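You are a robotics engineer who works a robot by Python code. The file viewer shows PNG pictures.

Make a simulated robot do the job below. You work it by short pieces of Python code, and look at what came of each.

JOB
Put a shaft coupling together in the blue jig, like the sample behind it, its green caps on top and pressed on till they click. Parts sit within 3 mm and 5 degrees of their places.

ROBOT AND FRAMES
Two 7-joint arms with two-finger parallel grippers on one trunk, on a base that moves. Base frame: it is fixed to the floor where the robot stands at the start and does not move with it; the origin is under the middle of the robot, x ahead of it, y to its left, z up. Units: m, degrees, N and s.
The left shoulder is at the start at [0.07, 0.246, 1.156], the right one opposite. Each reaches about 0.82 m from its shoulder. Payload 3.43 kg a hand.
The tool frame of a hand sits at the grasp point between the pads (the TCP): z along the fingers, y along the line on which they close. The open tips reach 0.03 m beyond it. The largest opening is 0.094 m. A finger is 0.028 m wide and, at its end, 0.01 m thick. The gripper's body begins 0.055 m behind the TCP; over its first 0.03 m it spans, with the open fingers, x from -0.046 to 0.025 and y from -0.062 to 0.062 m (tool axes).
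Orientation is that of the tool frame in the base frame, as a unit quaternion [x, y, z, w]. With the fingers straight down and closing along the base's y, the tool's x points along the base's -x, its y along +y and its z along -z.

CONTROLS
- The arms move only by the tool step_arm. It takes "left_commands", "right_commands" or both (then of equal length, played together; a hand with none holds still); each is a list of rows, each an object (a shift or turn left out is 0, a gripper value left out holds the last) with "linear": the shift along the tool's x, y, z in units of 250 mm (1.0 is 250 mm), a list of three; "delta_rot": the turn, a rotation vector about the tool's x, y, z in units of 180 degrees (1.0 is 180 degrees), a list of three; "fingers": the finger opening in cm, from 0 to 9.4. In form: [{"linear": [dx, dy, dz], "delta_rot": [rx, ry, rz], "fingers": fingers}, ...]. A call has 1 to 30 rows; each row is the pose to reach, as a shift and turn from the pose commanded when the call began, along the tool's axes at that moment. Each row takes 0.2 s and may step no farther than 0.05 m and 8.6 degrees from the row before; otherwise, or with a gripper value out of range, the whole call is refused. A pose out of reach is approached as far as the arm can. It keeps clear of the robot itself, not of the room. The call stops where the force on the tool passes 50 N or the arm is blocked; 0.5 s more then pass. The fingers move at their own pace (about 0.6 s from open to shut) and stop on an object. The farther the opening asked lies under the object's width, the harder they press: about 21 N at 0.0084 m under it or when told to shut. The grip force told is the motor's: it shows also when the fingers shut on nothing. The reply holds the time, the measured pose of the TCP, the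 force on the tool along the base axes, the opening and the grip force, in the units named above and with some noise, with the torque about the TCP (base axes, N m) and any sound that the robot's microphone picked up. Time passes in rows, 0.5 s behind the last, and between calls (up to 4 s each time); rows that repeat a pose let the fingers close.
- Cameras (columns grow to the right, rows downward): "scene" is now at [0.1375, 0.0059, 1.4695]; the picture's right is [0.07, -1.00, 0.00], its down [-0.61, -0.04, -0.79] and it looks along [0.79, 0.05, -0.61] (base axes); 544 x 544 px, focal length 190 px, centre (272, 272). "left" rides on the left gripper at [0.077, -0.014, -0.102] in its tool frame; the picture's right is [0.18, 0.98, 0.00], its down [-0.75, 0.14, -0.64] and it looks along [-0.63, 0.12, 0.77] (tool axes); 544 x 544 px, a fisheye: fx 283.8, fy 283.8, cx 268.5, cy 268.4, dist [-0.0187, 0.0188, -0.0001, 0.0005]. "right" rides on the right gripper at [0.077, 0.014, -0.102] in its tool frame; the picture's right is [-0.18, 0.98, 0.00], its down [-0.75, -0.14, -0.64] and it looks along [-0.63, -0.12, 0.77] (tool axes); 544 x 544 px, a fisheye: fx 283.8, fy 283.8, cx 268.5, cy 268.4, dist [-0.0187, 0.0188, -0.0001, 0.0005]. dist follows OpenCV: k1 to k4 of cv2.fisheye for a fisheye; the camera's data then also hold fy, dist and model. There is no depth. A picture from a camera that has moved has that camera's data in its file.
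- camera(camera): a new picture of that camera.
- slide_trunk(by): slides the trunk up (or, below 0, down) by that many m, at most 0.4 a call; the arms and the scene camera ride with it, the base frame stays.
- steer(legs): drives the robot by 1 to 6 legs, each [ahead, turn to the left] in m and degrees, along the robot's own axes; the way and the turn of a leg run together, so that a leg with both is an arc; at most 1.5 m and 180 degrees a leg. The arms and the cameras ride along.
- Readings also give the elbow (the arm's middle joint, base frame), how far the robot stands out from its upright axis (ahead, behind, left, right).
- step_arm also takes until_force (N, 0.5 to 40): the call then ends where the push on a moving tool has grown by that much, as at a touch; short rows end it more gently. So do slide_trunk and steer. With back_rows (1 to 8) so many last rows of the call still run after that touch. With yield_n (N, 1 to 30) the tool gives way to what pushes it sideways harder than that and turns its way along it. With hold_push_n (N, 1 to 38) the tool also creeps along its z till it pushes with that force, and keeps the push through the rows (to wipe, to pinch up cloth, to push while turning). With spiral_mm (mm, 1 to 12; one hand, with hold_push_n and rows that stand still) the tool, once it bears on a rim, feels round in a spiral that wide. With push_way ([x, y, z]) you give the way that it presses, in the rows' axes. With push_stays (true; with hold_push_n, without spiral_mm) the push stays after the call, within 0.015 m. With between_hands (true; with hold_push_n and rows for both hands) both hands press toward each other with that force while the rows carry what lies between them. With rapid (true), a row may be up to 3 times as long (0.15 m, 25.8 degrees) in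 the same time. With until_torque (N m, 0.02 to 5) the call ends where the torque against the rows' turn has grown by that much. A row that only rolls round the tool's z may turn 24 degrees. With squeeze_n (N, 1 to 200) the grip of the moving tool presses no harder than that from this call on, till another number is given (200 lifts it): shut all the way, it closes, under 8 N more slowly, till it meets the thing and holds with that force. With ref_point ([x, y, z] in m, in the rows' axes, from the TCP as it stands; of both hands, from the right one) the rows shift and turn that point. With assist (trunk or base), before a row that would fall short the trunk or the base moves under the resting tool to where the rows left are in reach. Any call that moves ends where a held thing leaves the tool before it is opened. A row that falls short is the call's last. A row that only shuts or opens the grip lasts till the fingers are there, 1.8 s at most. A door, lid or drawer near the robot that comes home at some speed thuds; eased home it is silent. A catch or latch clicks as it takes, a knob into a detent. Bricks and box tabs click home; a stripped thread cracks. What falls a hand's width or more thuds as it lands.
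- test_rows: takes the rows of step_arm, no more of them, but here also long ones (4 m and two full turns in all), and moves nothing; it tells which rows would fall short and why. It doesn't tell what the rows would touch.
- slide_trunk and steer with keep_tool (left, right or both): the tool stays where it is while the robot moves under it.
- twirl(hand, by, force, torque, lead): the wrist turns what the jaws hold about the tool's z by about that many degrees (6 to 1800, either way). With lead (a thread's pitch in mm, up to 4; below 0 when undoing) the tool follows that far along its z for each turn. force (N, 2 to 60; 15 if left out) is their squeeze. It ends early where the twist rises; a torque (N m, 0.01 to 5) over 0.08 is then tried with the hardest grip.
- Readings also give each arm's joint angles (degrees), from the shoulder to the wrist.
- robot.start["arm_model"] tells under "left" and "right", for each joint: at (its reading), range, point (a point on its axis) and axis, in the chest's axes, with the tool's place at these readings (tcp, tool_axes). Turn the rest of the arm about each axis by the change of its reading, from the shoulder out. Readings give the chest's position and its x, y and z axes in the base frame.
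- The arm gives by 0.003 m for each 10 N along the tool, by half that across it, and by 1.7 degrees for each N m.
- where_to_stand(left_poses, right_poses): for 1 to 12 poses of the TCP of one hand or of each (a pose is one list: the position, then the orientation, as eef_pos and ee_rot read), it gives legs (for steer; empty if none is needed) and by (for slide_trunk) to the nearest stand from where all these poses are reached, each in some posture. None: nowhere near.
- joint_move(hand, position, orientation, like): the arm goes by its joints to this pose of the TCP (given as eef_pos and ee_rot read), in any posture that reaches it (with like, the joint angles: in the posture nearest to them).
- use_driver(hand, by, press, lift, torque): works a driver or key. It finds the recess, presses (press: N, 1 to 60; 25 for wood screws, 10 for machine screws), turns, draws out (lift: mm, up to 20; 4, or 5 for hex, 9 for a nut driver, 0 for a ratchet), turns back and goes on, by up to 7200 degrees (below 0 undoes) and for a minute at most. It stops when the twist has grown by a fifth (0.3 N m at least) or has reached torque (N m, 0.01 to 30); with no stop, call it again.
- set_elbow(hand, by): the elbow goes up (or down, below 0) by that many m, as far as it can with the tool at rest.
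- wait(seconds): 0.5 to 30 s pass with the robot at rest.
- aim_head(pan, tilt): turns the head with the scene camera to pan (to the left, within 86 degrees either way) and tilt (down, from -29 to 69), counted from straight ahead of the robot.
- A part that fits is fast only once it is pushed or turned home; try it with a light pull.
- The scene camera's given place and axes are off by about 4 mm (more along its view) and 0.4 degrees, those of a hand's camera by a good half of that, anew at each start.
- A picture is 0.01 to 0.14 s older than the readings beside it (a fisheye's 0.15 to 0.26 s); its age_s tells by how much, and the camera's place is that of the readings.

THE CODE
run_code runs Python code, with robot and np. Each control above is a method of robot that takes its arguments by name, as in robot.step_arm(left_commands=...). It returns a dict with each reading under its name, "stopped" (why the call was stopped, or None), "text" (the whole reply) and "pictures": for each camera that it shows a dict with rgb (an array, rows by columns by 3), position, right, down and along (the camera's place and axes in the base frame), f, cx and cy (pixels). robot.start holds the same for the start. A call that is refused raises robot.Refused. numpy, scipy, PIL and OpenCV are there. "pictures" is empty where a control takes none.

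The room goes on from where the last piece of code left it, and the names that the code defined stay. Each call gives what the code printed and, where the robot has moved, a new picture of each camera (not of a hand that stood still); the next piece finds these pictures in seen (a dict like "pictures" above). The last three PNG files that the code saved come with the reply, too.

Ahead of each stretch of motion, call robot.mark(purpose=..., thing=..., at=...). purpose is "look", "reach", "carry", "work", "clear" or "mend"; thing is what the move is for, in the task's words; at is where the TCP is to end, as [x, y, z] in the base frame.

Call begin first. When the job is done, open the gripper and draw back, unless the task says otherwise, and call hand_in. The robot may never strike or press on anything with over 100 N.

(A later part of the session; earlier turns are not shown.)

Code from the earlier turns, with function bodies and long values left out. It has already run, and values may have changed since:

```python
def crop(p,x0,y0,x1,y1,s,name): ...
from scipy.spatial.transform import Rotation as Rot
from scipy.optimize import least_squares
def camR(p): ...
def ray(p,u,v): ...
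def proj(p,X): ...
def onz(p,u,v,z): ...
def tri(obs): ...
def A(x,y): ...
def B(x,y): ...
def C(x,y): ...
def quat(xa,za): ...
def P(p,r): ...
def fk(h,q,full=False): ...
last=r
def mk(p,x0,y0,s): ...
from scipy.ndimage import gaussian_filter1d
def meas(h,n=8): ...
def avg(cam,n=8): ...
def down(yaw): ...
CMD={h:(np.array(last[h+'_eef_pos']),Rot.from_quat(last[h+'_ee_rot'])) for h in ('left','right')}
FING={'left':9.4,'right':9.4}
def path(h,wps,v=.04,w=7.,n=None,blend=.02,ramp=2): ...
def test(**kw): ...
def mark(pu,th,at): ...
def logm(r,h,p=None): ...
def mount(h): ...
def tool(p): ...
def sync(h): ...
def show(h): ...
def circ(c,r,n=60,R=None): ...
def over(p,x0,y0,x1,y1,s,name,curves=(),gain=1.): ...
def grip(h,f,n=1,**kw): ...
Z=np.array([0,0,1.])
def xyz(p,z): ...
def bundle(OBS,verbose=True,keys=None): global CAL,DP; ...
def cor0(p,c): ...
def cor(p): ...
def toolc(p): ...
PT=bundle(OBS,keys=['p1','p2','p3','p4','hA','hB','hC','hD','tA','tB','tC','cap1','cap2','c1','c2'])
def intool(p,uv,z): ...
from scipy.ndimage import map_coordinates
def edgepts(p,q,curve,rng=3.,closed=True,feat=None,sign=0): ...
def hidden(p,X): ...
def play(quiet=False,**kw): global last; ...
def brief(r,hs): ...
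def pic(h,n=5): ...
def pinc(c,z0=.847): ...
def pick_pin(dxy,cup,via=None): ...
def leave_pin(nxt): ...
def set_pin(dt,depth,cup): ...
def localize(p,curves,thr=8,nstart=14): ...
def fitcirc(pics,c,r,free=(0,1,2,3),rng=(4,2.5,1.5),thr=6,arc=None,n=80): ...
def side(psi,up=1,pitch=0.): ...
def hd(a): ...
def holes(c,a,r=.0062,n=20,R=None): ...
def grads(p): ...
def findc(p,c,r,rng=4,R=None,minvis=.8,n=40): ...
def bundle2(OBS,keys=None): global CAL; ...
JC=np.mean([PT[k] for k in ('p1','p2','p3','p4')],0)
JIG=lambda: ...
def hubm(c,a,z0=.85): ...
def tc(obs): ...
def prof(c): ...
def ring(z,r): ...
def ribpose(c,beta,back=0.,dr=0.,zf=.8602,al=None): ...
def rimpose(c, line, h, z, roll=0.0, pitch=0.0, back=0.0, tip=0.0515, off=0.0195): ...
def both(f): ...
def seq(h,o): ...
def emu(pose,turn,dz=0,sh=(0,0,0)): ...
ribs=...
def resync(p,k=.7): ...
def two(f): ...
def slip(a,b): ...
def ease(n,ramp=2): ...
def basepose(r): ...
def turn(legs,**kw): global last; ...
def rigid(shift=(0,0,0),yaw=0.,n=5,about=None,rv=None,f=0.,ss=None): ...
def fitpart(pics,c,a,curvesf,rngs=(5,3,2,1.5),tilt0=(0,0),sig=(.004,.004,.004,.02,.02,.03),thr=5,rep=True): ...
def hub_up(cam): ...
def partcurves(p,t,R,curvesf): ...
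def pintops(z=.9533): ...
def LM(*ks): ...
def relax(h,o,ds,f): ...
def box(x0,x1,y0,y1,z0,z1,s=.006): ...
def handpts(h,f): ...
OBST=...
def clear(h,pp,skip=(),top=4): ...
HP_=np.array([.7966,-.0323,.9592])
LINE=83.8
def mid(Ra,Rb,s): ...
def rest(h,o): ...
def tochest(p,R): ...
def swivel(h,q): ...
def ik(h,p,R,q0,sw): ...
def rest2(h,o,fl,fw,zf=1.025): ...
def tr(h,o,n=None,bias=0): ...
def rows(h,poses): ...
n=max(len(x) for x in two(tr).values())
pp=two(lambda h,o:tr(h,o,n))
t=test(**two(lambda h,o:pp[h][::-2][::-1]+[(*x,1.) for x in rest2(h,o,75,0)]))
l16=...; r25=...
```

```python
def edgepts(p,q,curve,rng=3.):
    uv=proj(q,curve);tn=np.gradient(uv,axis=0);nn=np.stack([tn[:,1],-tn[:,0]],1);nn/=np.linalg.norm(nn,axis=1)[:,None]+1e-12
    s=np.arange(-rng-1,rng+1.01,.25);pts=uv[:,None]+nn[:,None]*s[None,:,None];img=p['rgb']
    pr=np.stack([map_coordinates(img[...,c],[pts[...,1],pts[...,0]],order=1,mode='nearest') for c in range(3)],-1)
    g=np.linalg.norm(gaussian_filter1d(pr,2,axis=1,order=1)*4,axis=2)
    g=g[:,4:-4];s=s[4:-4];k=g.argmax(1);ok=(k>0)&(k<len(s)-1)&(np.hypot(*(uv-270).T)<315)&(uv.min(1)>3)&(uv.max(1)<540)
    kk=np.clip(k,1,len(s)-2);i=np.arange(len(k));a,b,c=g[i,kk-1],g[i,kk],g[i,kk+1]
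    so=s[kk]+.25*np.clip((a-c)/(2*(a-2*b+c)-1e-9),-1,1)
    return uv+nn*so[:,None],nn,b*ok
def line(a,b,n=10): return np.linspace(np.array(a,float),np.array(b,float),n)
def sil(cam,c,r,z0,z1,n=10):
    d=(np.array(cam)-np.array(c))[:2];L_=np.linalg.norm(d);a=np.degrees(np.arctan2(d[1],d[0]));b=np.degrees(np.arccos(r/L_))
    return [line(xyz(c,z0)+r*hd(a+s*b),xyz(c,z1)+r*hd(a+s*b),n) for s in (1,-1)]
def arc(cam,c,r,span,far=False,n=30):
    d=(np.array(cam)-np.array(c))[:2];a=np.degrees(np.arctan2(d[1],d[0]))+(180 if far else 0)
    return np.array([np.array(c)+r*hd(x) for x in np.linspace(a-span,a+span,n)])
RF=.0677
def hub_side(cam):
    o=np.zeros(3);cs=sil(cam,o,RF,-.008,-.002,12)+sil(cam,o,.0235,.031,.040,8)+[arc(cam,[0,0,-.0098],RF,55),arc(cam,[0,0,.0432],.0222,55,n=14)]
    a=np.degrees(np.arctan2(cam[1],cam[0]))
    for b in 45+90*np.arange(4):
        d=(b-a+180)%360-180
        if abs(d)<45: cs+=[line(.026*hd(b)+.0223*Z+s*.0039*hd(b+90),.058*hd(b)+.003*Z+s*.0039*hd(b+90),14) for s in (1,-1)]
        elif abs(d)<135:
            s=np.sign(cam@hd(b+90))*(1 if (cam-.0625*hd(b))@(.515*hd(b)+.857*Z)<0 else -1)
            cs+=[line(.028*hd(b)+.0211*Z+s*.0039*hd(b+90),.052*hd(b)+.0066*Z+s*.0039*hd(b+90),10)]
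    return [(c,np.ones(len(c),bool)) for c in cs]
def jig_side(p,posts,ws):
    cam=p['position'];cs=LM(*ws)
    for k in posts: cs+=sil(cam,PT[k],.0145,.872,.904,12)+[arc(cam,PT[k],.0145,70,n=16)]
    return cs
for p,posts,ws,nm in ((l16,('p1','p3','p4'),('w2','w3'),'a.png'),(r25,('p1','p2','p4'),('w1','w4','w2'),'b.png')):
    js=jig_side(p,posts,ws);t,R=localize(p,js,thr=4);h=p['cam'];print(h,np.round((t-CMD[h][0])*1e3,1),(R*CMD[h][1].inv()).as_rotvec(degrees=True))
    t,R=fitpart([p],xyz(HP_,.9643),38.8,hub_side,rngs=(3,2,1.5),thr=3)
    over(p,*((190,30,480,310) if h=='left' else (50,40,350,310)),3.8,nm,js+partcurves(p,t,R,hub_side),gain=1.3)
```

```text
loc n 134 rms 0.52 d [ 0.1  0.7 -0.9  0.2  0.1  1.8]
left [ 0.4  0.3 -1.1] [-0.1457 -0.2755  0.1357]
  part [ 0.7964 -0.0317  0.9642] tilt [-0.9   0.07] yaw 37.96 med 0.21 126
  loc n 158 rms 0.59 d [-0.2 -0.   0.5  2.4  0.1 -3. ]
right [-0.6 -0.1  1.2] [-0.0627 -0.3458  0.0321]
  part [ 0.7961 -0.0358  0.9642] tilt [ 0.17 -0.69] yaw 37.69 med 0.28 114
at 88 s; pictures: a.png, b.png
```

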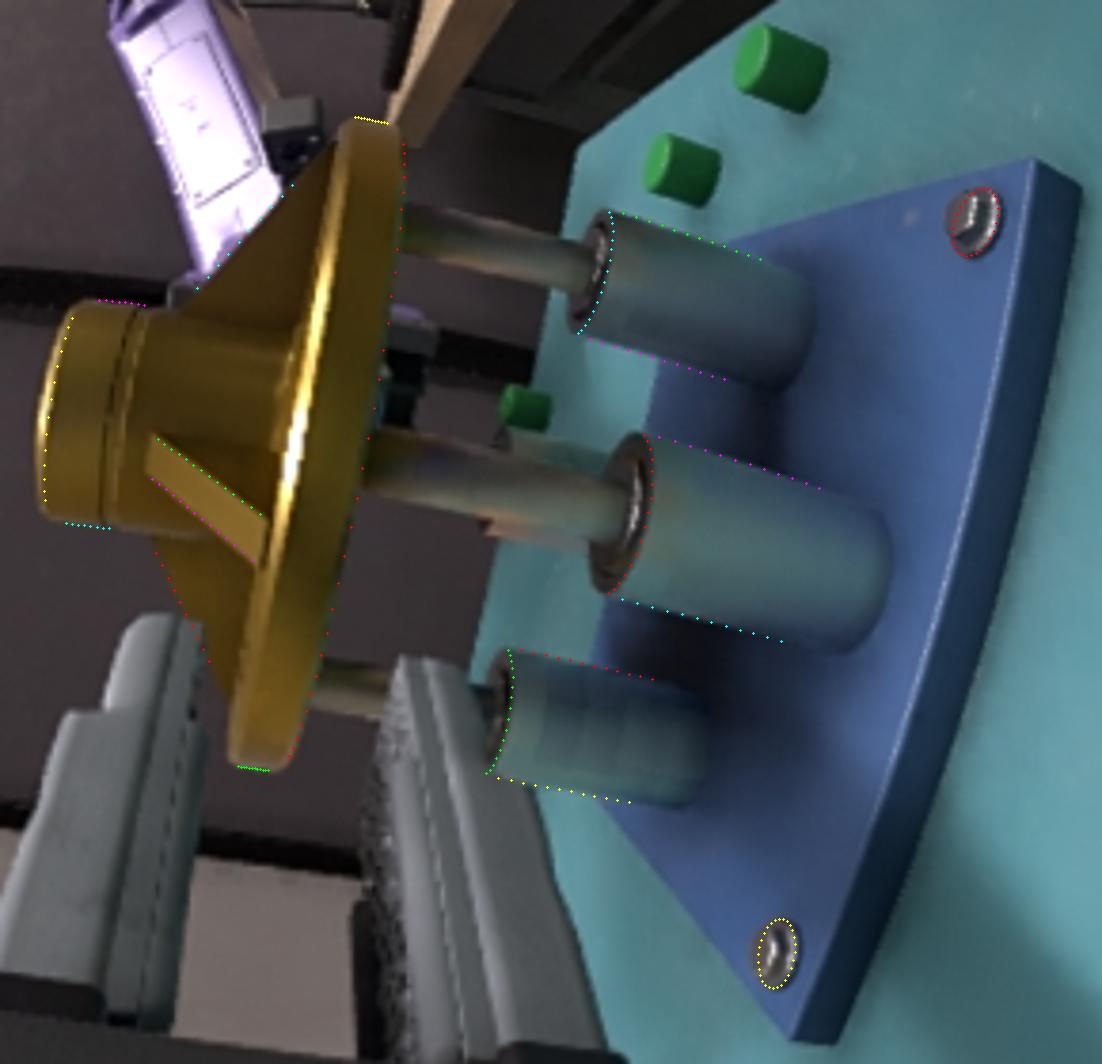

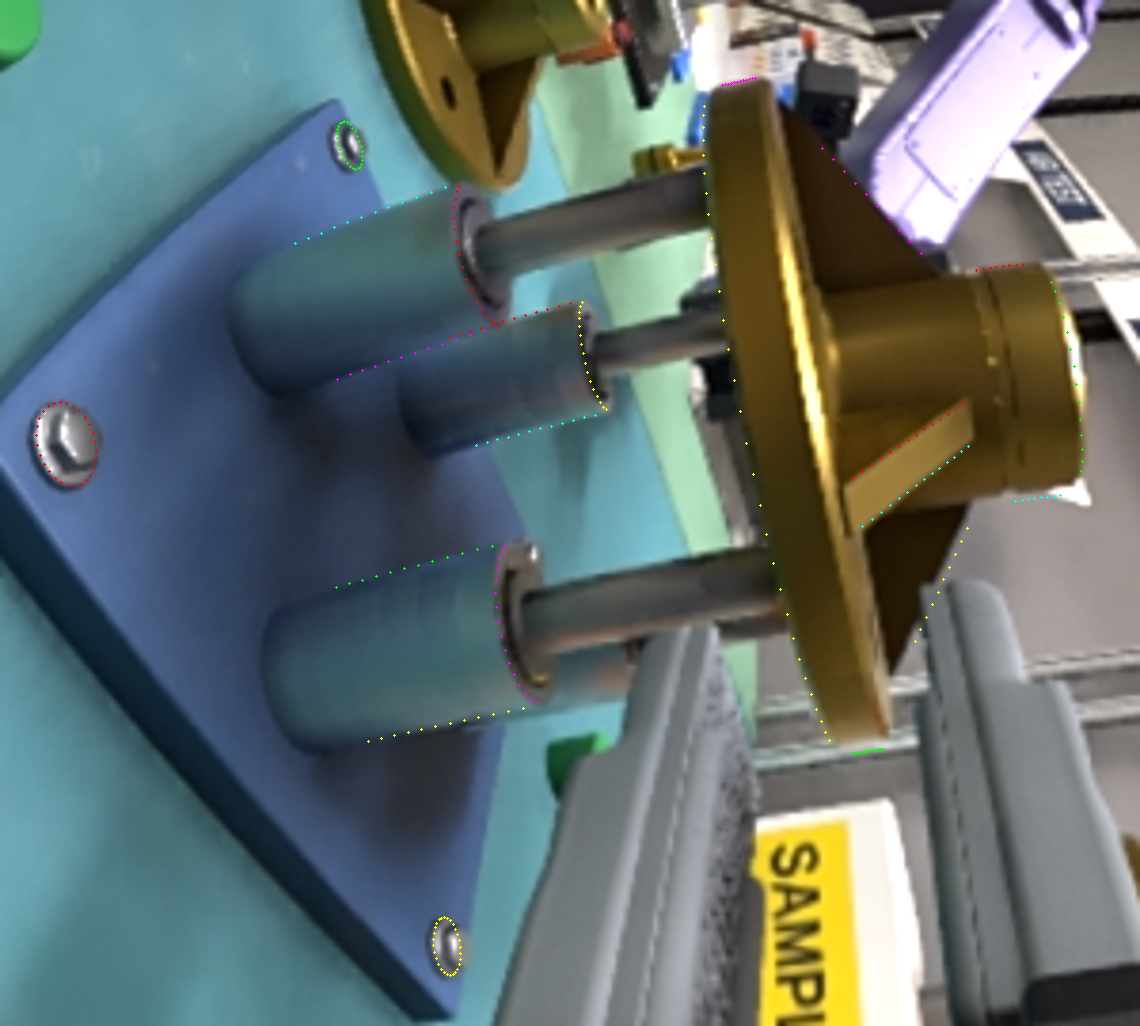

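```python
resync(l16);resync(r25);z0=.9593
pl=[(*rimpose(HP_,LINE,'left',z0,back=.03*(1-s)),2.6-.8*s) for s in ease(5)]+[(*rimpose(HP_,LINE,'left',z0),1.8),(*rimpose(HP_,LINE,'left',z0),0.)]
pr=[(*rimpose(HP_,LINE,'right',z0,back=.03-.0235*s),2.6-.8*s) for s in ease(5)]+[(*rimpose(HP_,LINE,'right',z0+.0012,back=.0065),1.8),(*rimpose(HP_,LINE,'right',z0+.0012,back=.0065),1.4)]
r=play(left=pl,right=pr)
l17=pic('left',4);r26=pic('right',4)
over(l17,170,90,400,300,4.5,'a.png',gain=1.4);over(r26,140,90,370,300,4.5,'b.png',gain=1.4)
```

```text
t 90.3 ["left joints allow a turn about the tool's z of: [140.0, -220.0]", "right joints allow a turn about the tool's z of: [210.0, -200.0]"]
  left [0.8246, 0.046, 0.9601] cmd [0.8248 0.0466 0.9593] roterr [0.  0.2 0.2] F [-0.8, -0.7, -0.6] M [0.0, -0.11, -0.02] w 0.011 21.3 q [109.2, 72.6, 33.2, 114.6, 43.0, -58.4, -36.3] el [0.6867, 0.4472, 1.168] chest 1.1555
  right [0.8085, -0.1211, 0.9617] cmd [ 0.8065 -0.1219  0.9605] roterr [ 0.3  0.1 -0. ] F [-0.6, 0.6, 0.0] M [-0.03, 0.01, 0.0] w 0.0141 0.1 q [79.3, 41.7, 71.5, 95.1, 28.1, -56.8, -18.5] el [0.5393, -0.485, 1.1041] chest 1.1555
at 90 s; pictures: scene, right, left, a.png, b.png
```

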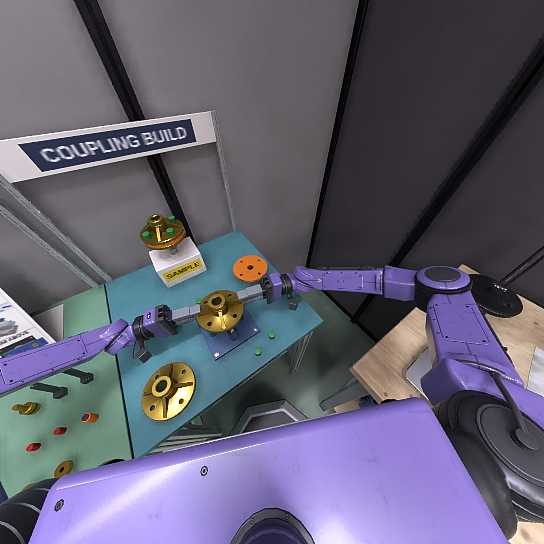

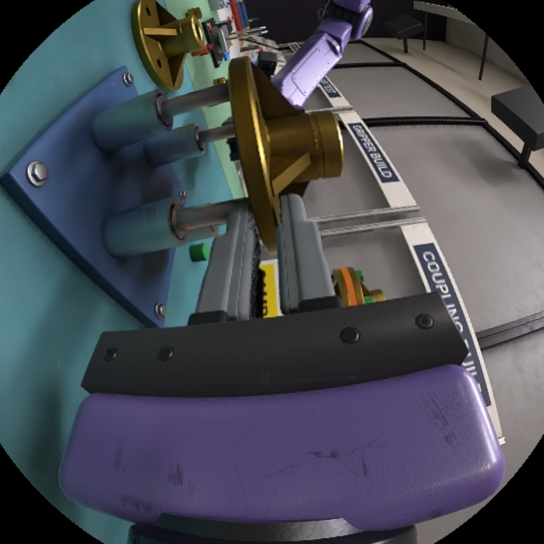

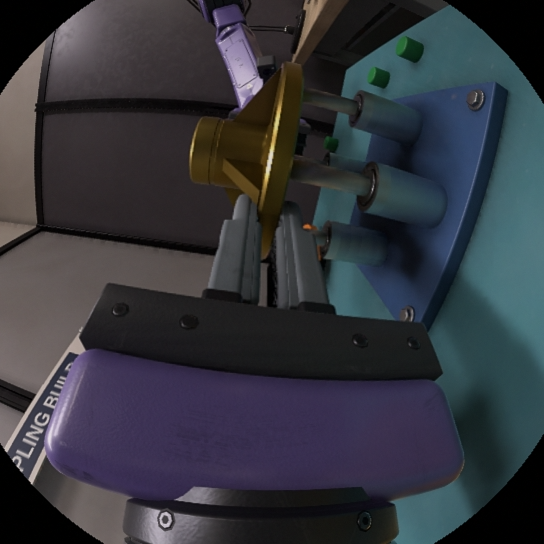

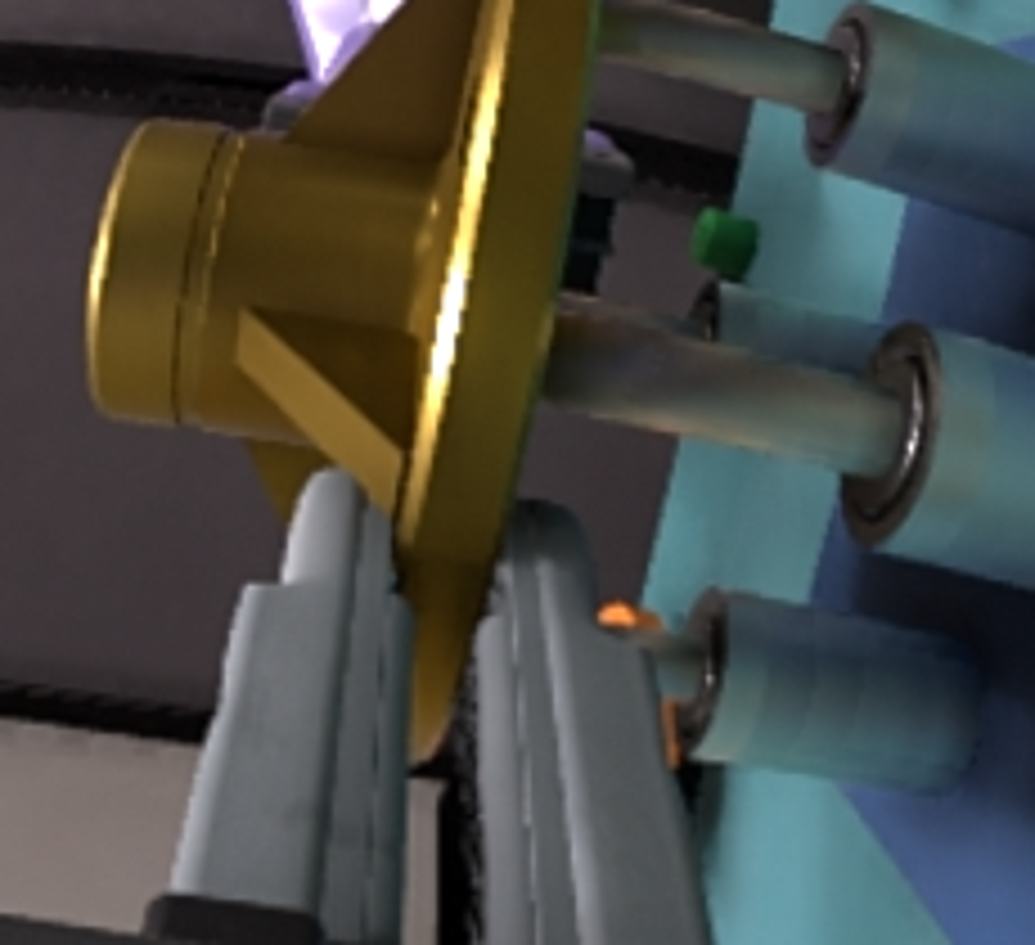

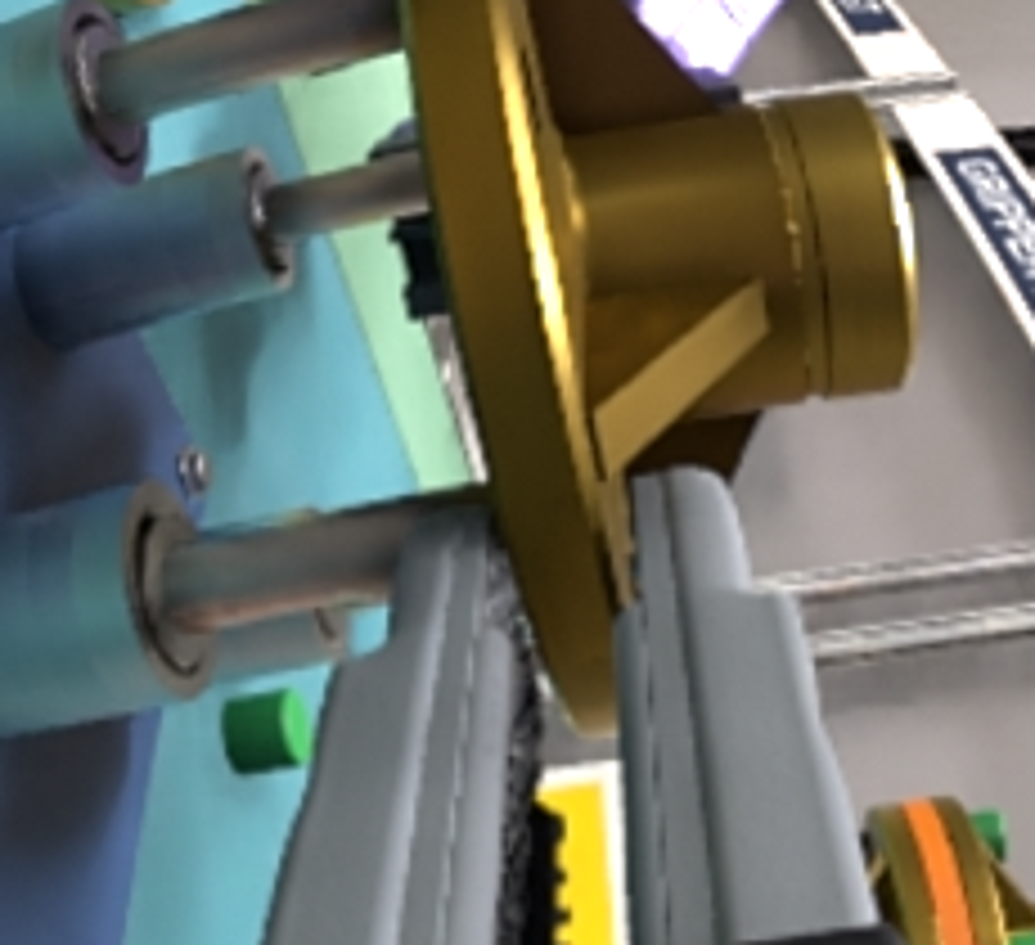

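```python
mark('carry','brass hub',rimpose(JC,53.6,'left',.9135,180)[0])
zs=(.002,.005,.010,.015,.018)
pl=[(*rimpose(HP_,LINE,'left',z0+d),0.) for d in zs]
pr=[(*rimpose(HP_,LINE,'right',z0+.0015+d,back=.0065),1.4) for d in zs]+[(*rimpose(HP_,LINE,'right',z0+.0195,back=b),1.4) for b in (.004,.001,-.001)]+[(*rimpose(HP_,LINE,'right',z0+.018,back=-.0005),1.4)]+[(*rimpose(HP_,LINE,'right',z0+.018,back=-.0005),0.)]
r=play(left=pl,right=pr)
l18=pic('left',4);r27=pic('right',4)
for p,posts,ws,nm in ((l18,('p1','p3','p4'),('w2','w3'),'a.png'),(r27,('p1','p2','p4'),('w1','w4','w2'),'b.png')):
    js=jig_side(p,posts,ws);tt,RR=localize(p,js,thr=4);h=p['cam'];print(h,np.round((tt-CMD[h][0])*1e3,1),(RR*CMD[h][1].inv()).as_rotvec(degrees=True))
    t,R=fitpart([p],xyz(HP_,.980),38.8,hub_side,rngs=(3,2,1.5),thr=3);print('   in tool',RR.inv().apply(t-tt))
    over(p,*((170,30,460,310) if h=='left' else (70,30,370,310)),3.8,nm,js+partcurves(p,t,R,hub_side),gain=1.3)
```

```text
t 92.6 ["left joints allow a turn about the tool's z of: [140.0, -220.0]", "right joints allow a turn about the tool's z of: [210.0, -210.0]"]
  left [0.8248, 0.0461, 0.976] cmd [0.8248 0.0466 0.9773] roterr [-0.  -0.  -0.3] F [0.3, 2.3, -10.3] M [0.16, -0.16, 0.02] w 0.011 21.1 q [113.2, 74.8, 32.2, 116.5, 39.9, -57.2, -32.8] el [0.6797, 0.4549, 1.169] chest 1.1569
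  right [0.8102, -0.1156, 0.9756] cmd [ 0.8072 -0.1149  0.9773] roterr [-0.2  0.   0. ] F [-0.3, -2.3, -2.8] M [-0.06, -0.21, 0.0] w 0.0108 21.5 q [81.5, 41.8, 71.6, 96.8, 27.7, -55.0, -17.6] el [0.5393, -0.4817, 1.1147] chest 1.1569
  loc n 135 rms 0.44 d [-0.   0.9 -1.7 -0.6  0.1  2.4]
left [-0.   0.2 -2.3] [ 0.1139 -0.0944 -0.229 ]
  part [ 0.7968 -0.031   0.9805] tilt [-1.   -0.46] yaw 37.85 med 0.19 91
   in tool [ 0.0191 -0.0057  0.0805]
  loc n 150 rms 0.47 d [-0.4 -0.6  0.4  0.4 -0.7  1.7]
right [ 2.9 -0.7 -1.6] [0.0475 0.0287 0.0312]
  part [ 0.7964 -0.0319  0.9817] tilt [ 1.09 -1.  ] yaw 39.13 med 0.29 95
   in tool [0.0227 0.0059 0.0817]
at 93 s; pictures: scene, right, left, a.png, b.png
```

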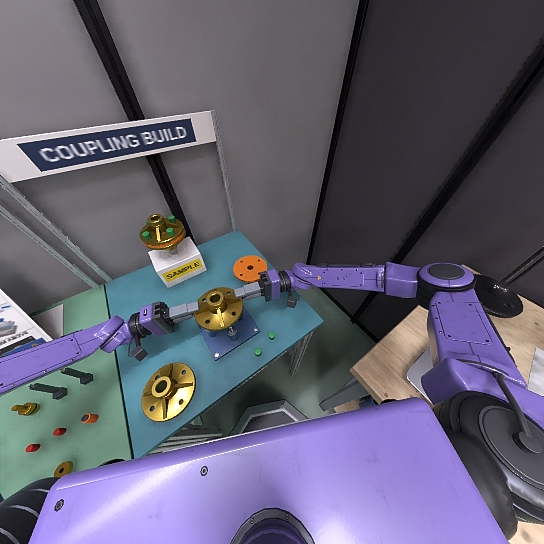

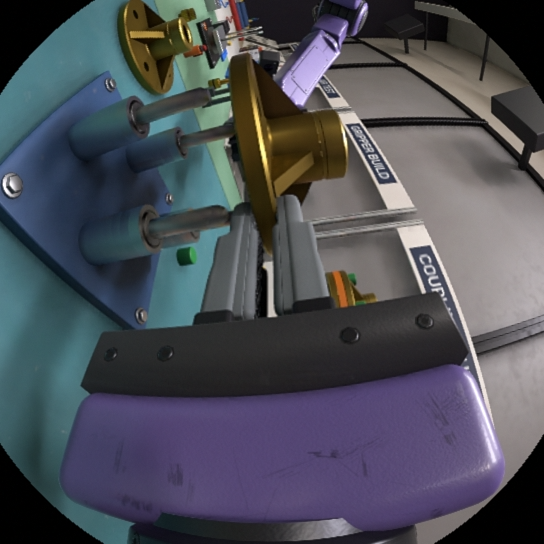

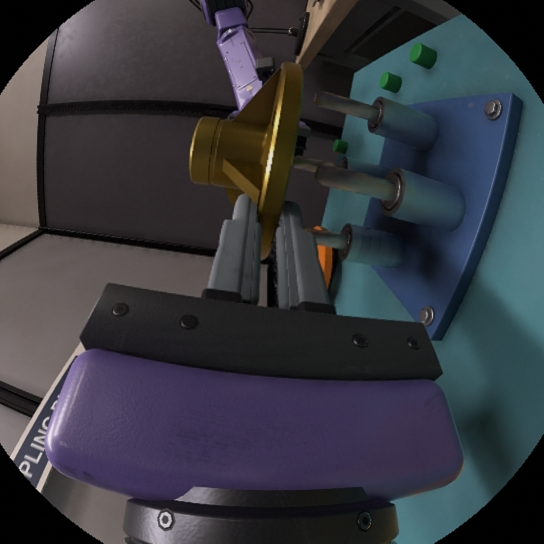

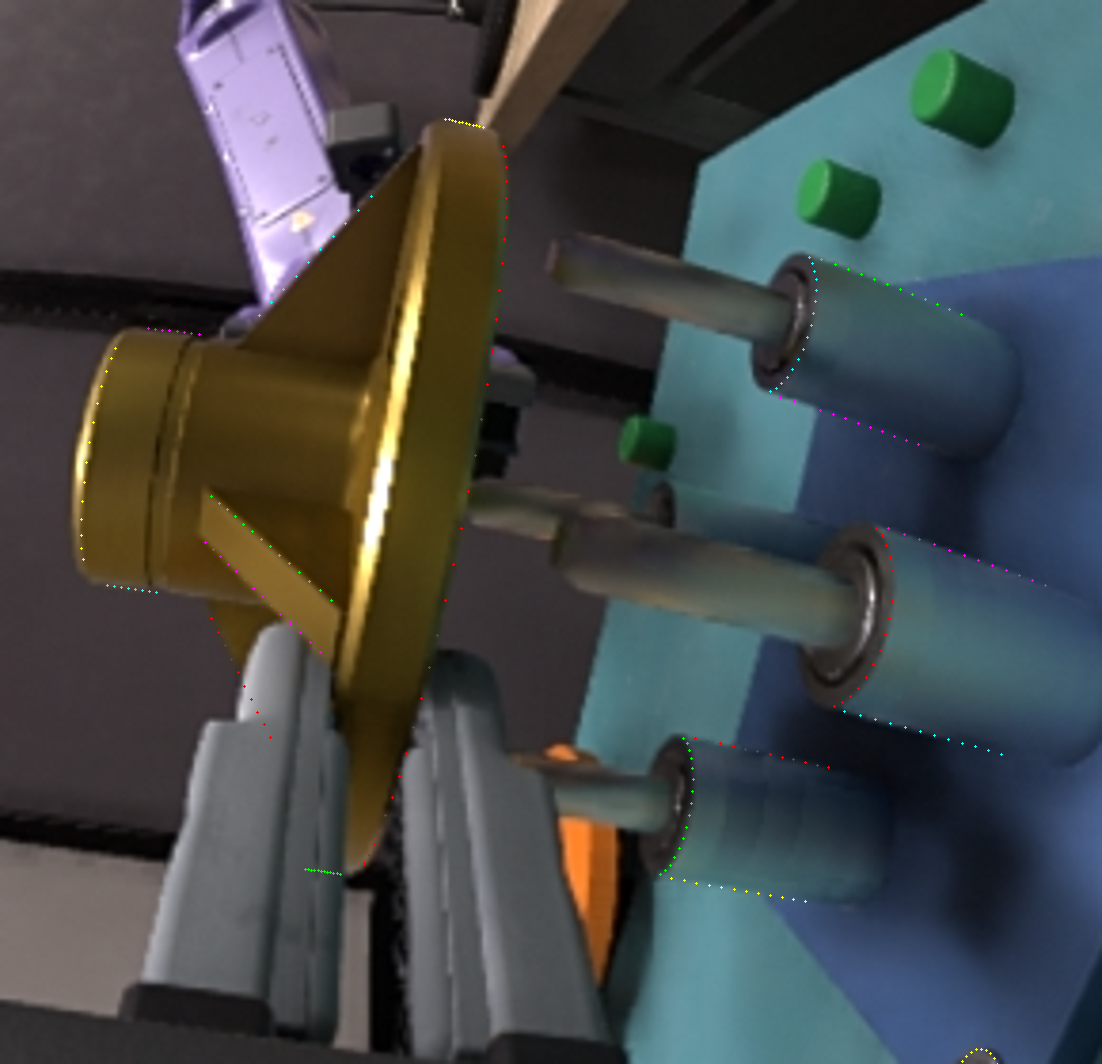

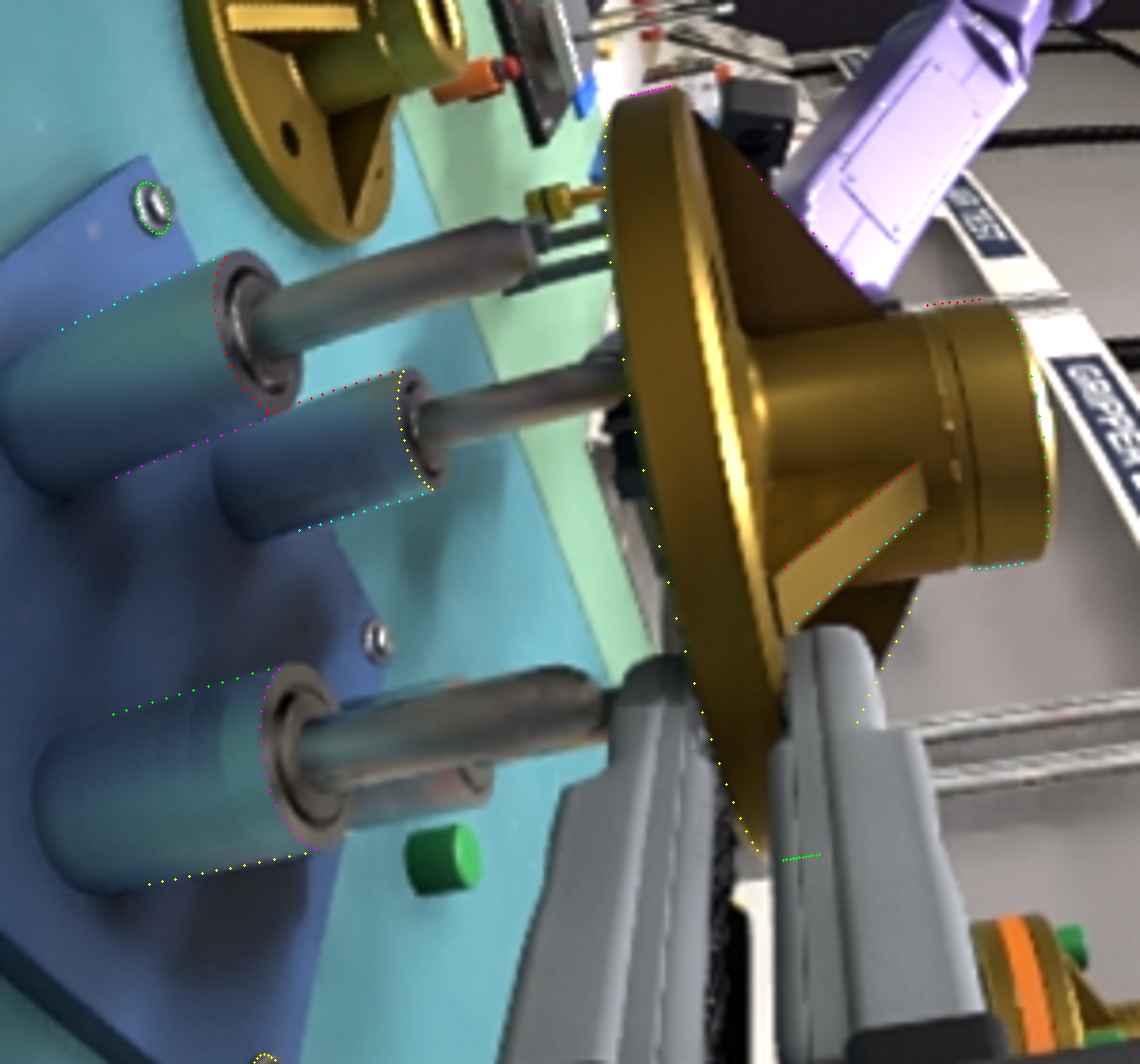

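```python
CMD['right']=(CMD['right'][0]+[.0025,-.0005,.0004],CMD['right'][1])
pp=rigid([0,0,.055],yaw=-8.8,about=xyz(HP_,.977),n=6)
r=play(**pp);LINE=75.
W=-(r['left_wrist_force'][2]+r['right_wrist_force'][2]);print('W',W)
e=hd(LINE);ax=np.cross(hd(LINE+90),Z)
assert not r['stopped'] and abs((np.array(r['left_wrist_force'])-r['right_wrist_force'])@e)/2<5
pp=rigid(.030*hd(LINE+90),rv=ax*180,ss=ease(28,3))
for k in ('hf','hb'): OBST.pop(k,None)
for h in pp: clear(h,[(p,R,1.1) for p,R,f in pp[h]])
if 'every' in test(**pp):
    r=play(**pp);l19=pic('left',4);r28=pic('right',4)
```

```text
t 94.2 ["left joints allow a turn about the tool's z of: [160.0, -200.0]", "right joints allow a turn about the tool's z of: [220.0, -210.0]"]
  left [0.8357, 0.0407, 1.0327] cmd [0.8365 0.0414 1.0323] roterr [ 0.3 -0.  -0.1] F [-2.2, 2.8, -10.2] M [0.25, -0.3, -0.11] w 0.011 21.2 q [121.6, 71.5, 33.3, 113.3, 37.0, -65.8, -16.2] el [0.6863, 0.4474, 1.1912] chest 1.1569
  right [0.7969, -0.1168, 1.0303] cmd [ 0.7969 -0.1165  1.0327] roterr [ 0.   0.  -0.3] F [2.2, -2.5, -7.3] M [-0.03, -0.13, -0.21] w 0.0109 20.7 q [85.8, 50.8, 74.0, 111.8, 27.8, -38.0, -22.7] el [0.5073, -0.5118, 1.1306] chest 1.1569
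W 17.5
  clear left [('pinp4', 59.5, 'tip', 22), ('pinp3', 68.6, 'tip', 3), ('sblock', 92.8, 'cam', 25), ('pinp1', 94.8, 'tip', 25)]
  clear right [('pinp2', 56.9, 'tip', 7), ('pinp1', 69.0, 'tip', 24), ('pinp3', 89.1, 'tip', 4), ('p2', 92.6, 'body', 6)]
every row is in reach
t 100.2 ["left joints allow a turn about the tool's z of: [340.0, -30.0]", "right joints allow a turn about the tool's z of: [40.0, -360.0]"]
  left [0.8119, 0.0484, 1.0322] cmd [0.81   0.0485 1.0327] roterr [ 0.1 -0.1  0.3] F [1.0, -0.1, -12.8] M [0.54, 0.1, 0.05] w 0.011 21.0 q [142.2, 54.5, 3.4, 118.8, 62.5, -75.1, 147.2] el [0.699, 0.4041, 1.2727] chest 1.1569
  right [0.7658, -0.1083, 1.0322] cmd [ 0.7654 -0.108   1.0323] roterr [0.2 0.1 0. ] F [0.3, 1.1, -5.9] M [0.14, 0.06, 0.07] w 0.0109 21.0 q [111.6, 43.4, 44.0, 118.6, 65.3, -47.1, 132.1] el [0.5226, -0.4933, 1.2188] chest 1.1569
at 100 s; pictures: scene, right, left
```

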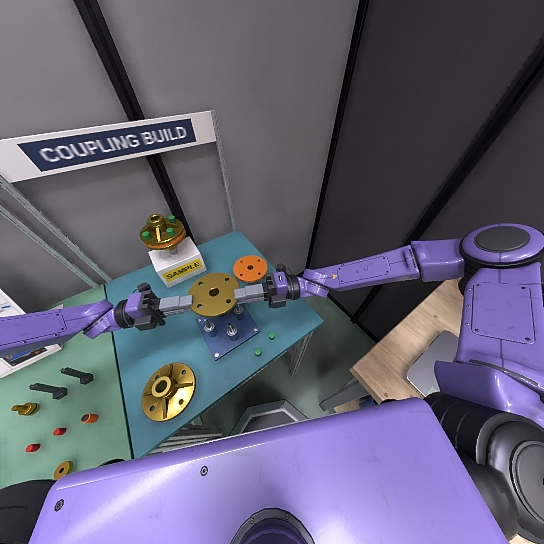

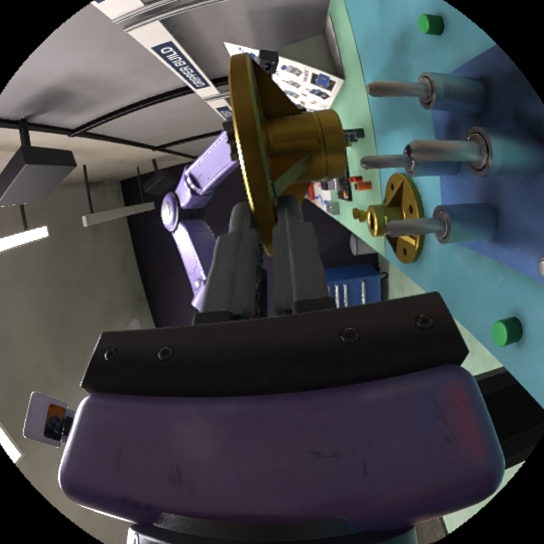

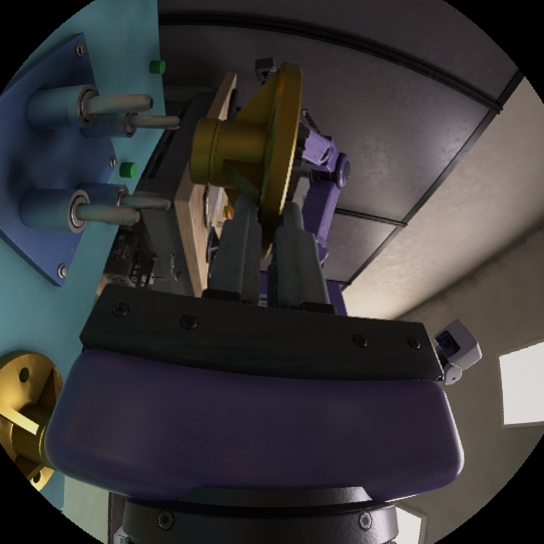

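```python
def fitpose(pf,t0,R0,rngs=(3,2,1.5),sig=(.003,.003,.003,.01,.01,.02),thr=3,rep=True,yawof=None):
    x=np.zeros(6);pose=lambda x:(t0+x[:3],Rot.from_rotvec(x[3:])*R0)
    for rg in rngs:
        D_=[];t,R=pose(x)
        for p,cf in pf:
            q=cor(p)
            for cv,ok in cf(R.inv().apply(q['position']-t)):
                W=t+R.apply(cv);e,nn,g=edgepts(p,q,W,min(rg,1.5) if p['cam']=='scene' else rg);ok=ok&(g>thr)
                if p['cam']!='scene': ok&=~hidden(p,W)
                if ok.any(): D_.append((q,cv[ok],e[ok],nn[ok]))
        def f(x):
            t,R=pose(x);return np.concatenate([x/sig]+[np.sum((proj(q,t+R.apply(cv))-e)*nn,1) for q,cv,e,nn in D_])
        s=least_squares(f,x,loss='soft_l1' if rg>2 else 'cauchy',f_scale=.6,x_scale=.002);x=s.x
    t,R=pose(x)
    if rep:
        n=R.apply(Z);n=n*np.sign(n[2]);a=R.apply([1,0,0])
        print('  ',[p['cam'][0] for p,_ in pf],'part',t,'dJC',np.round((t-JC)[:2]*1e3,1),'tilt',np.degrees([-n[1],n[0]]).round(2),'yaw',(np.degrees(np.arctan2(a[1],a[0]))%90).round(2),'med',np.median(abs(s.fun)).round(2),len(s.fun))
    return t,R
def resid(p,cf,t,R):
    q=cor(p);out=[]
    for cv,ok in cf(R.inv().apply(q['position']-t)):
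        W=t+R.apply(cv);e,nn,g=edgepts(p,q,W,2);ok=ok&(g>3)&(~hidden(p,W) if p['cam']!='scene' else True)
        out.append(round(float(np.median(np.sum((e-proj(q,W))*nn,1)[ok])),2) if ok.any() else None)
    print(p['cam'],out)
def hub_flat(cam):
    cs=holes([0,0,-.0107],0,n=20)+[circ([0,0,-.0107],.0128,30)]
    return [(c,np.ones(len(c),bool)) for c in cs]
def FL(a): return Rot.from_euler('z',a,degrees=True)*Rot.from_euler('x',180,degrees=True)
for p in (l16,r25): resid(p,hub_side,xyz(HP_,.9643),Rot.from_euler('z',38.8,degrees=True))
localize(l17,jig_side(l17,('p1','p3','p4'),('w2','w3')),thr=4);tt,RR=toolc(l17)
INL=(RR.inv().apply(xyz(HP_,.9645)-tt),RR.inv()*Rot.from_euler('z',38.8,degrees=True));print(INL[0])
localize(l19,jig_side(l19,('p3','p4'),('w2','w4')),thr=3);localize(r28,jig_side(r28,('p1','p2','p3'),('w1',)),thr=3)
tt,RR=toolc(l19);t0=tt+RR.apply(INL[0]);R0=RR*INL[1];print(t0)
sc3=pic('scene',16);localize(sc3,LM('p1','p2','p4','w1','w2'))
for pf in ([(l19,hub_side)],[(r28,hub_side)],[(l19,hub_side),(r28,hub_side)],[(l19,hub_side),(r28,hub_side),(sc3,hub_flat)]): t,R=fitpose(pf,t0,R0)
fitpose([(sc3,hub_flat)],t,R,sig=(.003,.003,.0001,.001,.001,.03))
over(sc3,180,265,270,365,10,'a.png',partcurves(sc3,t,R,hub_flat)+LM('p1','p2','p4','w1','w2'))
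over(l19,10,30,320,290,3.6,'b.png',partcurves(l19,t,R,hub_side)+pintops(.954)+JIG(),gain=1.6)
over(r28,220,30,530,290,3.6,'c.png',partcurves(r28,t,R,hub_side)+pintops(.954)+JIG(),gain=1.6)
```

```text
left [-0.18, 0.03, -0.14, 0.08, -0.93, -0.08, 0.08, -0.45, 0.1, 0.29]
right [0.42, 0.19, 0.76, -0.13, -0.95, 0.4, -0.0, 0.12, -0.48, -0.44]
  loc n 124 rms 0.4 d [ 1.7  1.  -0.6 -0.2  1.   1. ]
[ 0.0189 -0.0056  0.0813]
  loc n 93 rms 0.56 d [-0.6  0.7 -2.7 -3.2 -1.5  4.5]
  loc n 88 rms 0.54 d [-0.  -1.8 -0.5 -0.   0.5 -0.4]
[ 0.8109 -0.0341  1.0263]
numpy/_core/fromnumeric.py:3860: RuntimeWarning: Mean of empty slice.
  return _methods._mean(a, axis=axis, dtype=dtype,
numpy/_core/_methods.py:144: RuntimeWarning: invalid value encountered in scalar divide
  ret = ret.dtype.type(ret / rcount)
  loc n 0 rms nan d [0. 0. 0. 0. 0. 0.]
   ['l'] part [ 0.8104 -0.034   1.0258] dJC [13.5 -0. ] tilt [ 0.49 -0.64] yaw 30.05 med 0.17 91
   ['r'] part [ 0.8109 -0.0357  1.0244] dJC [14.  -1.7] tilt [-0.59 -0.26] yaw 29.85 med 0.24 90
   ['l', 'r'] part [ 0.8102 -0.0344  1.0258] dJC [13.3 -0.4] tilt [ 0.52 -0.6 ] yaw 30.11 med 0.25 147
   ['l', 'r', 's'] part [ 0.8101 -0.0346  1.0256] dJC [13.3 -0.6] tilt [ 0.51 -0.84] yaw 30.25 med 0.37 252
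   ['s'] part [ 0.8076 -0.0346  1.0256] dJC [10.8 -0.6] tilt [ 0.52 -0.84] yaw 30.44 med 0.14 112
at 100 s; pictures: a.png, b.png, c.png
```

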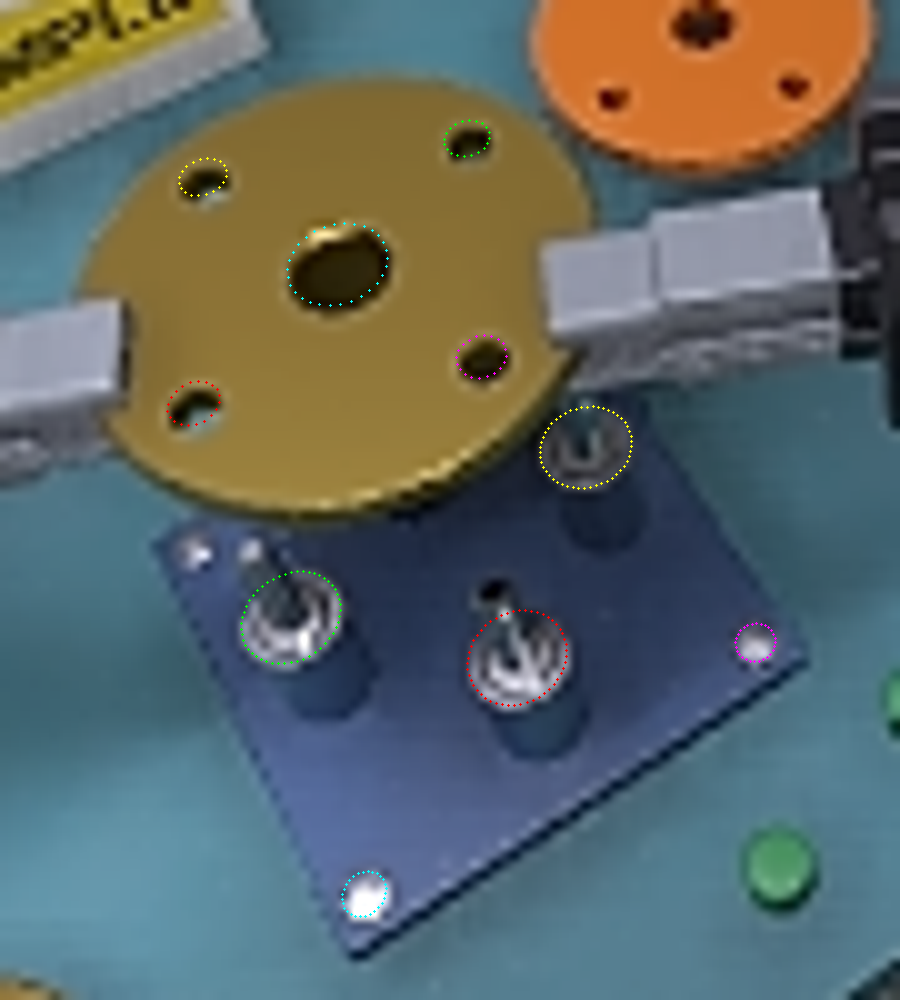

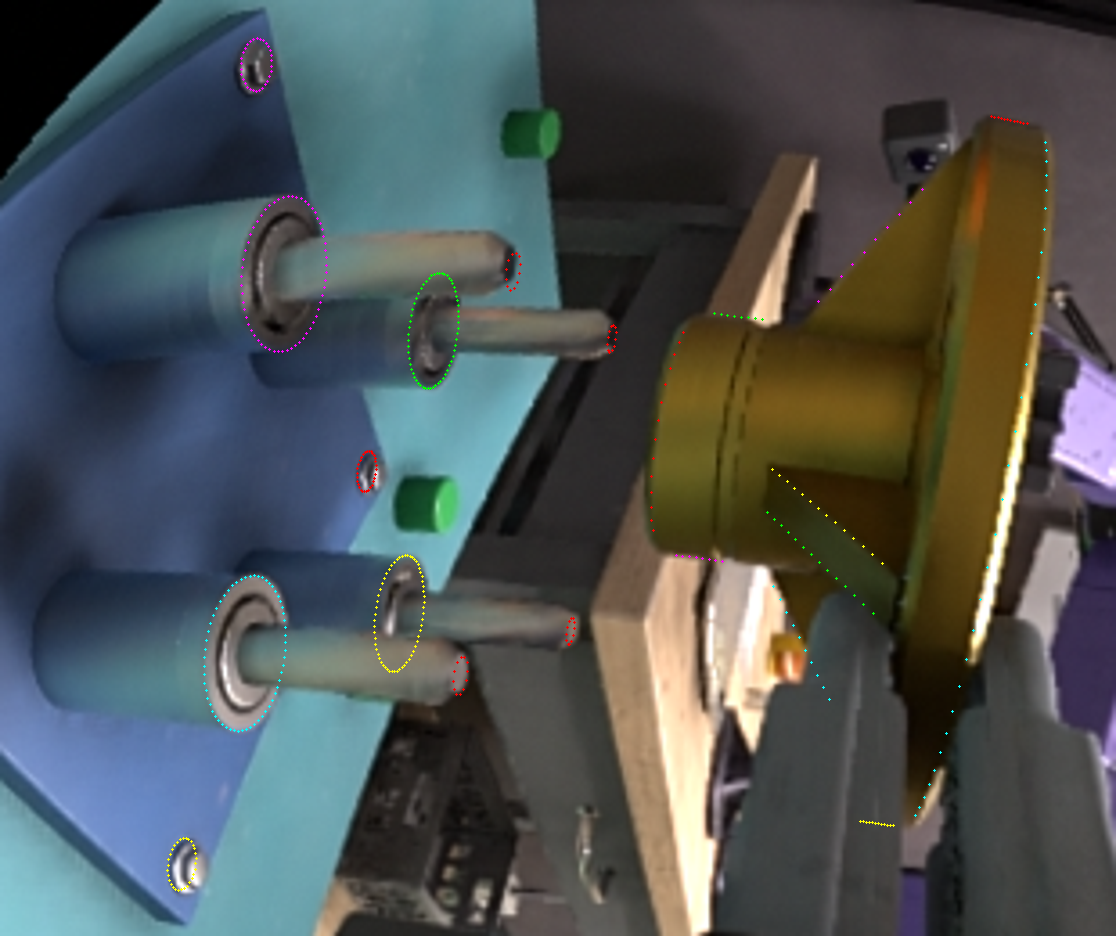

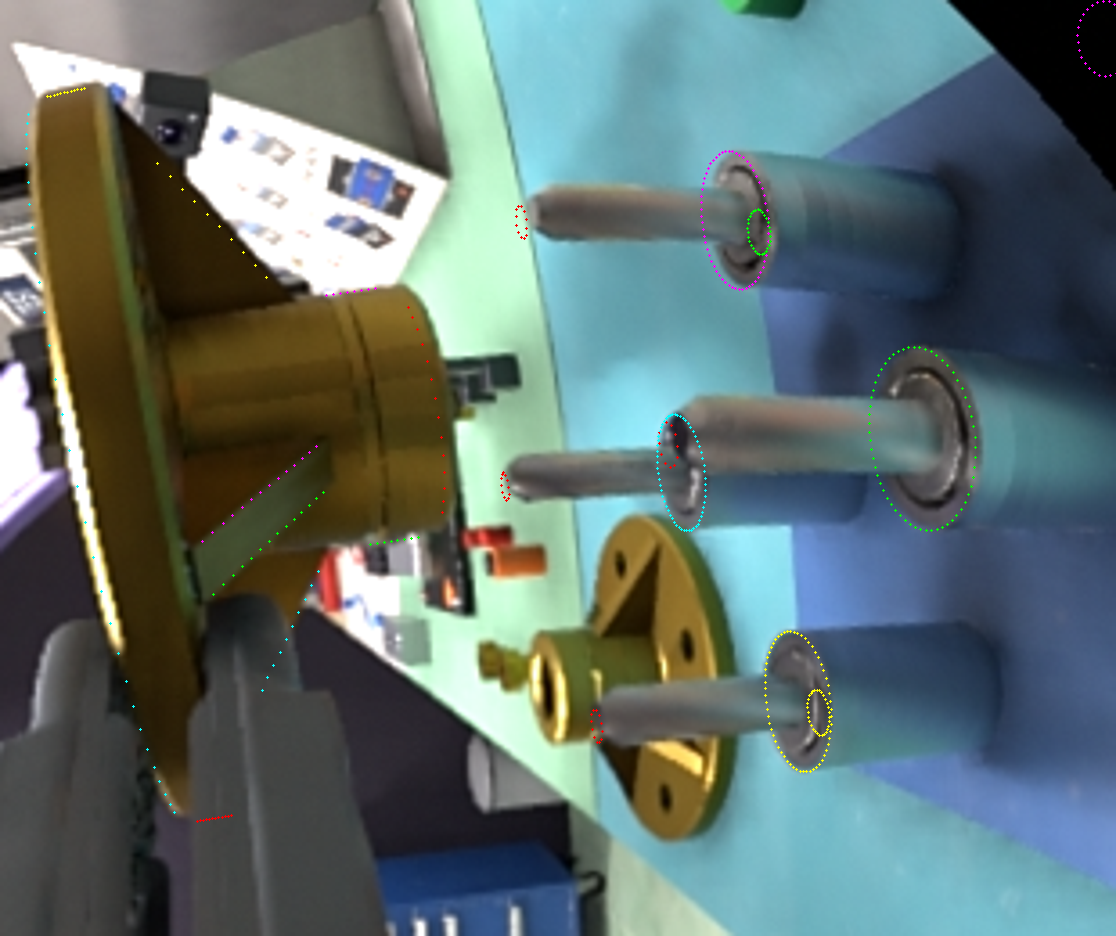

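```python
def hub_side(cam):
    o=np.zeros(3);cs=sil(cam,o,RF,-.008,-.002,12)+sil(cam,o,.0235,.031,.040,8)+sil(cam,o,.0228,.016,.027,8)+[arc(cam,[0,0,-.0103],RF,55),arc(cam,[0,0,.0432],.0222,55,n=14)]
    a=np.degrees(np.arctan2(cam[1],cam[0]))
    for b in 45+90*np.arange(4):
        d=(b-a+180)%360-180
        if abs(d)<45: cs+=[line(.026*hd(b)+.0223*Z+s*.0039*hd(b+90),.058*hd(b)+.003*Z+s*.0039*hd(b+90),14) for s in (1,-1)]
        elif abs(d)<135:
            s=np.sign(cam@hd(b+90))*(1 if (cam-.0625*hd(b))@(.515*hd(b)+.857*Z)<0 else -1)
            cs+=[line(.028*hd(b)+.0211*Z+s*.0039*hd(b+90),.052*hd(b)+.0066*Z+s*.0039*hd(b+90),10)]
    return [(c,np.ones(len(c),bool)) for c in cs]
_hid=hidden
def hidden(p,X): return np.zeros(len(X),bool) if p['cam']=='scene' else _hid(p,X)
c=np.array([.8101,-.0345,1.0257]);sh=xyz(JC,.9595)-c
pp=rigid(sh,rv=[0,.3,-21.7],about=c,n=10)
for h in pp: clear(h,[(p,R,1.1) for p,R,f in pp[h]]+[(pp[h][-1][0]-d*Z,pp[h][-1][1],1.1) for d in (.02,.04,.046)],top=6)
if 'every' in test(**{h:pp[h]+[(pp[h][-1][0]-.05*Z,pp[h][-1][1],0.)] for h in pp}): r=play(**pp)
l20=pic('left',6);r29=pic('right',6);sc4=pic('scene',16)
tt,RR=tool(l20);t0=tt+RR.apply(INL[0]);R0=RR*INL[1];print(t0)
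over(sc4,180,265,270,365,10,'a.png',partcurves(sc4,t0,R0,hub_flat)+LM('p1','p2','p4','w1','w2'))
over(l20,30,30,340,330,3.6,'b.png',JIG()+pintops(.954)+partcurves(l20,t0,R0,hub_side),gain=1.6)
over(r29,210,30,520,330,3.6,'c.png',JIG()+pintops(.954)+partcurves(r29,t0,R0,hub_side),gain=1.6)
```

```text
clear left [('p4', 0.3, 'tip', 12), ('pinp4', 9.3, 'tip', 8), ('table', 16.1, 'wrist', 12), ('plate', 25.8, 'body', 12), ('p3', 30.4, 'tip', 12), ('sblock', 30.8, 'cam', 9)]
  clear right [('p1', 2.5, 'tip', 12), ('cap2', 4.4, 'body', 12), ('cap1', 9.0, 'body', 12), ('pinp1', 11.7, 'tip', 11), ('table', 17.0, 'wrist', 12), ('plate', 28.4, 'body', 12)]
every row is in reach
t 102.7 ["left joints allow a turn about the tool's z of: [360.0, -10.0]", "right joints allow a turn about the tool's z of: [110.0, -290.0]"]
  left [0.8282, 0.0441, 0.9651] cmd [0.8275 0.0432 0.9664] roterr [0.1 0.1 0. ] F [-1.5, 2.3, -10.6] M [0.34, 0.14, -0.07] w 0.011 20.9 q [113.6, 42.0, 21.0, 93.4, 61.9, -101.7, 160.6] el [0.7653, 0.3347, 1.219] chest 1.1553
  right [0.7308, -0.0874, 0.9645] cmd [ 0.7282 -0.0858  0.9664] roterr [-0.   0.4 -0.1] F [1.0, -1.5, -6.5] M [0.06, 0.03, -0.15] w 0.011 21.5 q [83.4, 52.0, 57.6, 132.0, 107.6, -33.9, 63.9] el [0.4945, -0.5136, 1.1174] chest 1.1553
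[ 0.7961 -0.0338  0.9599]
at 103 s; pictures: scene, right, left, a.png, b.png, c.png
```

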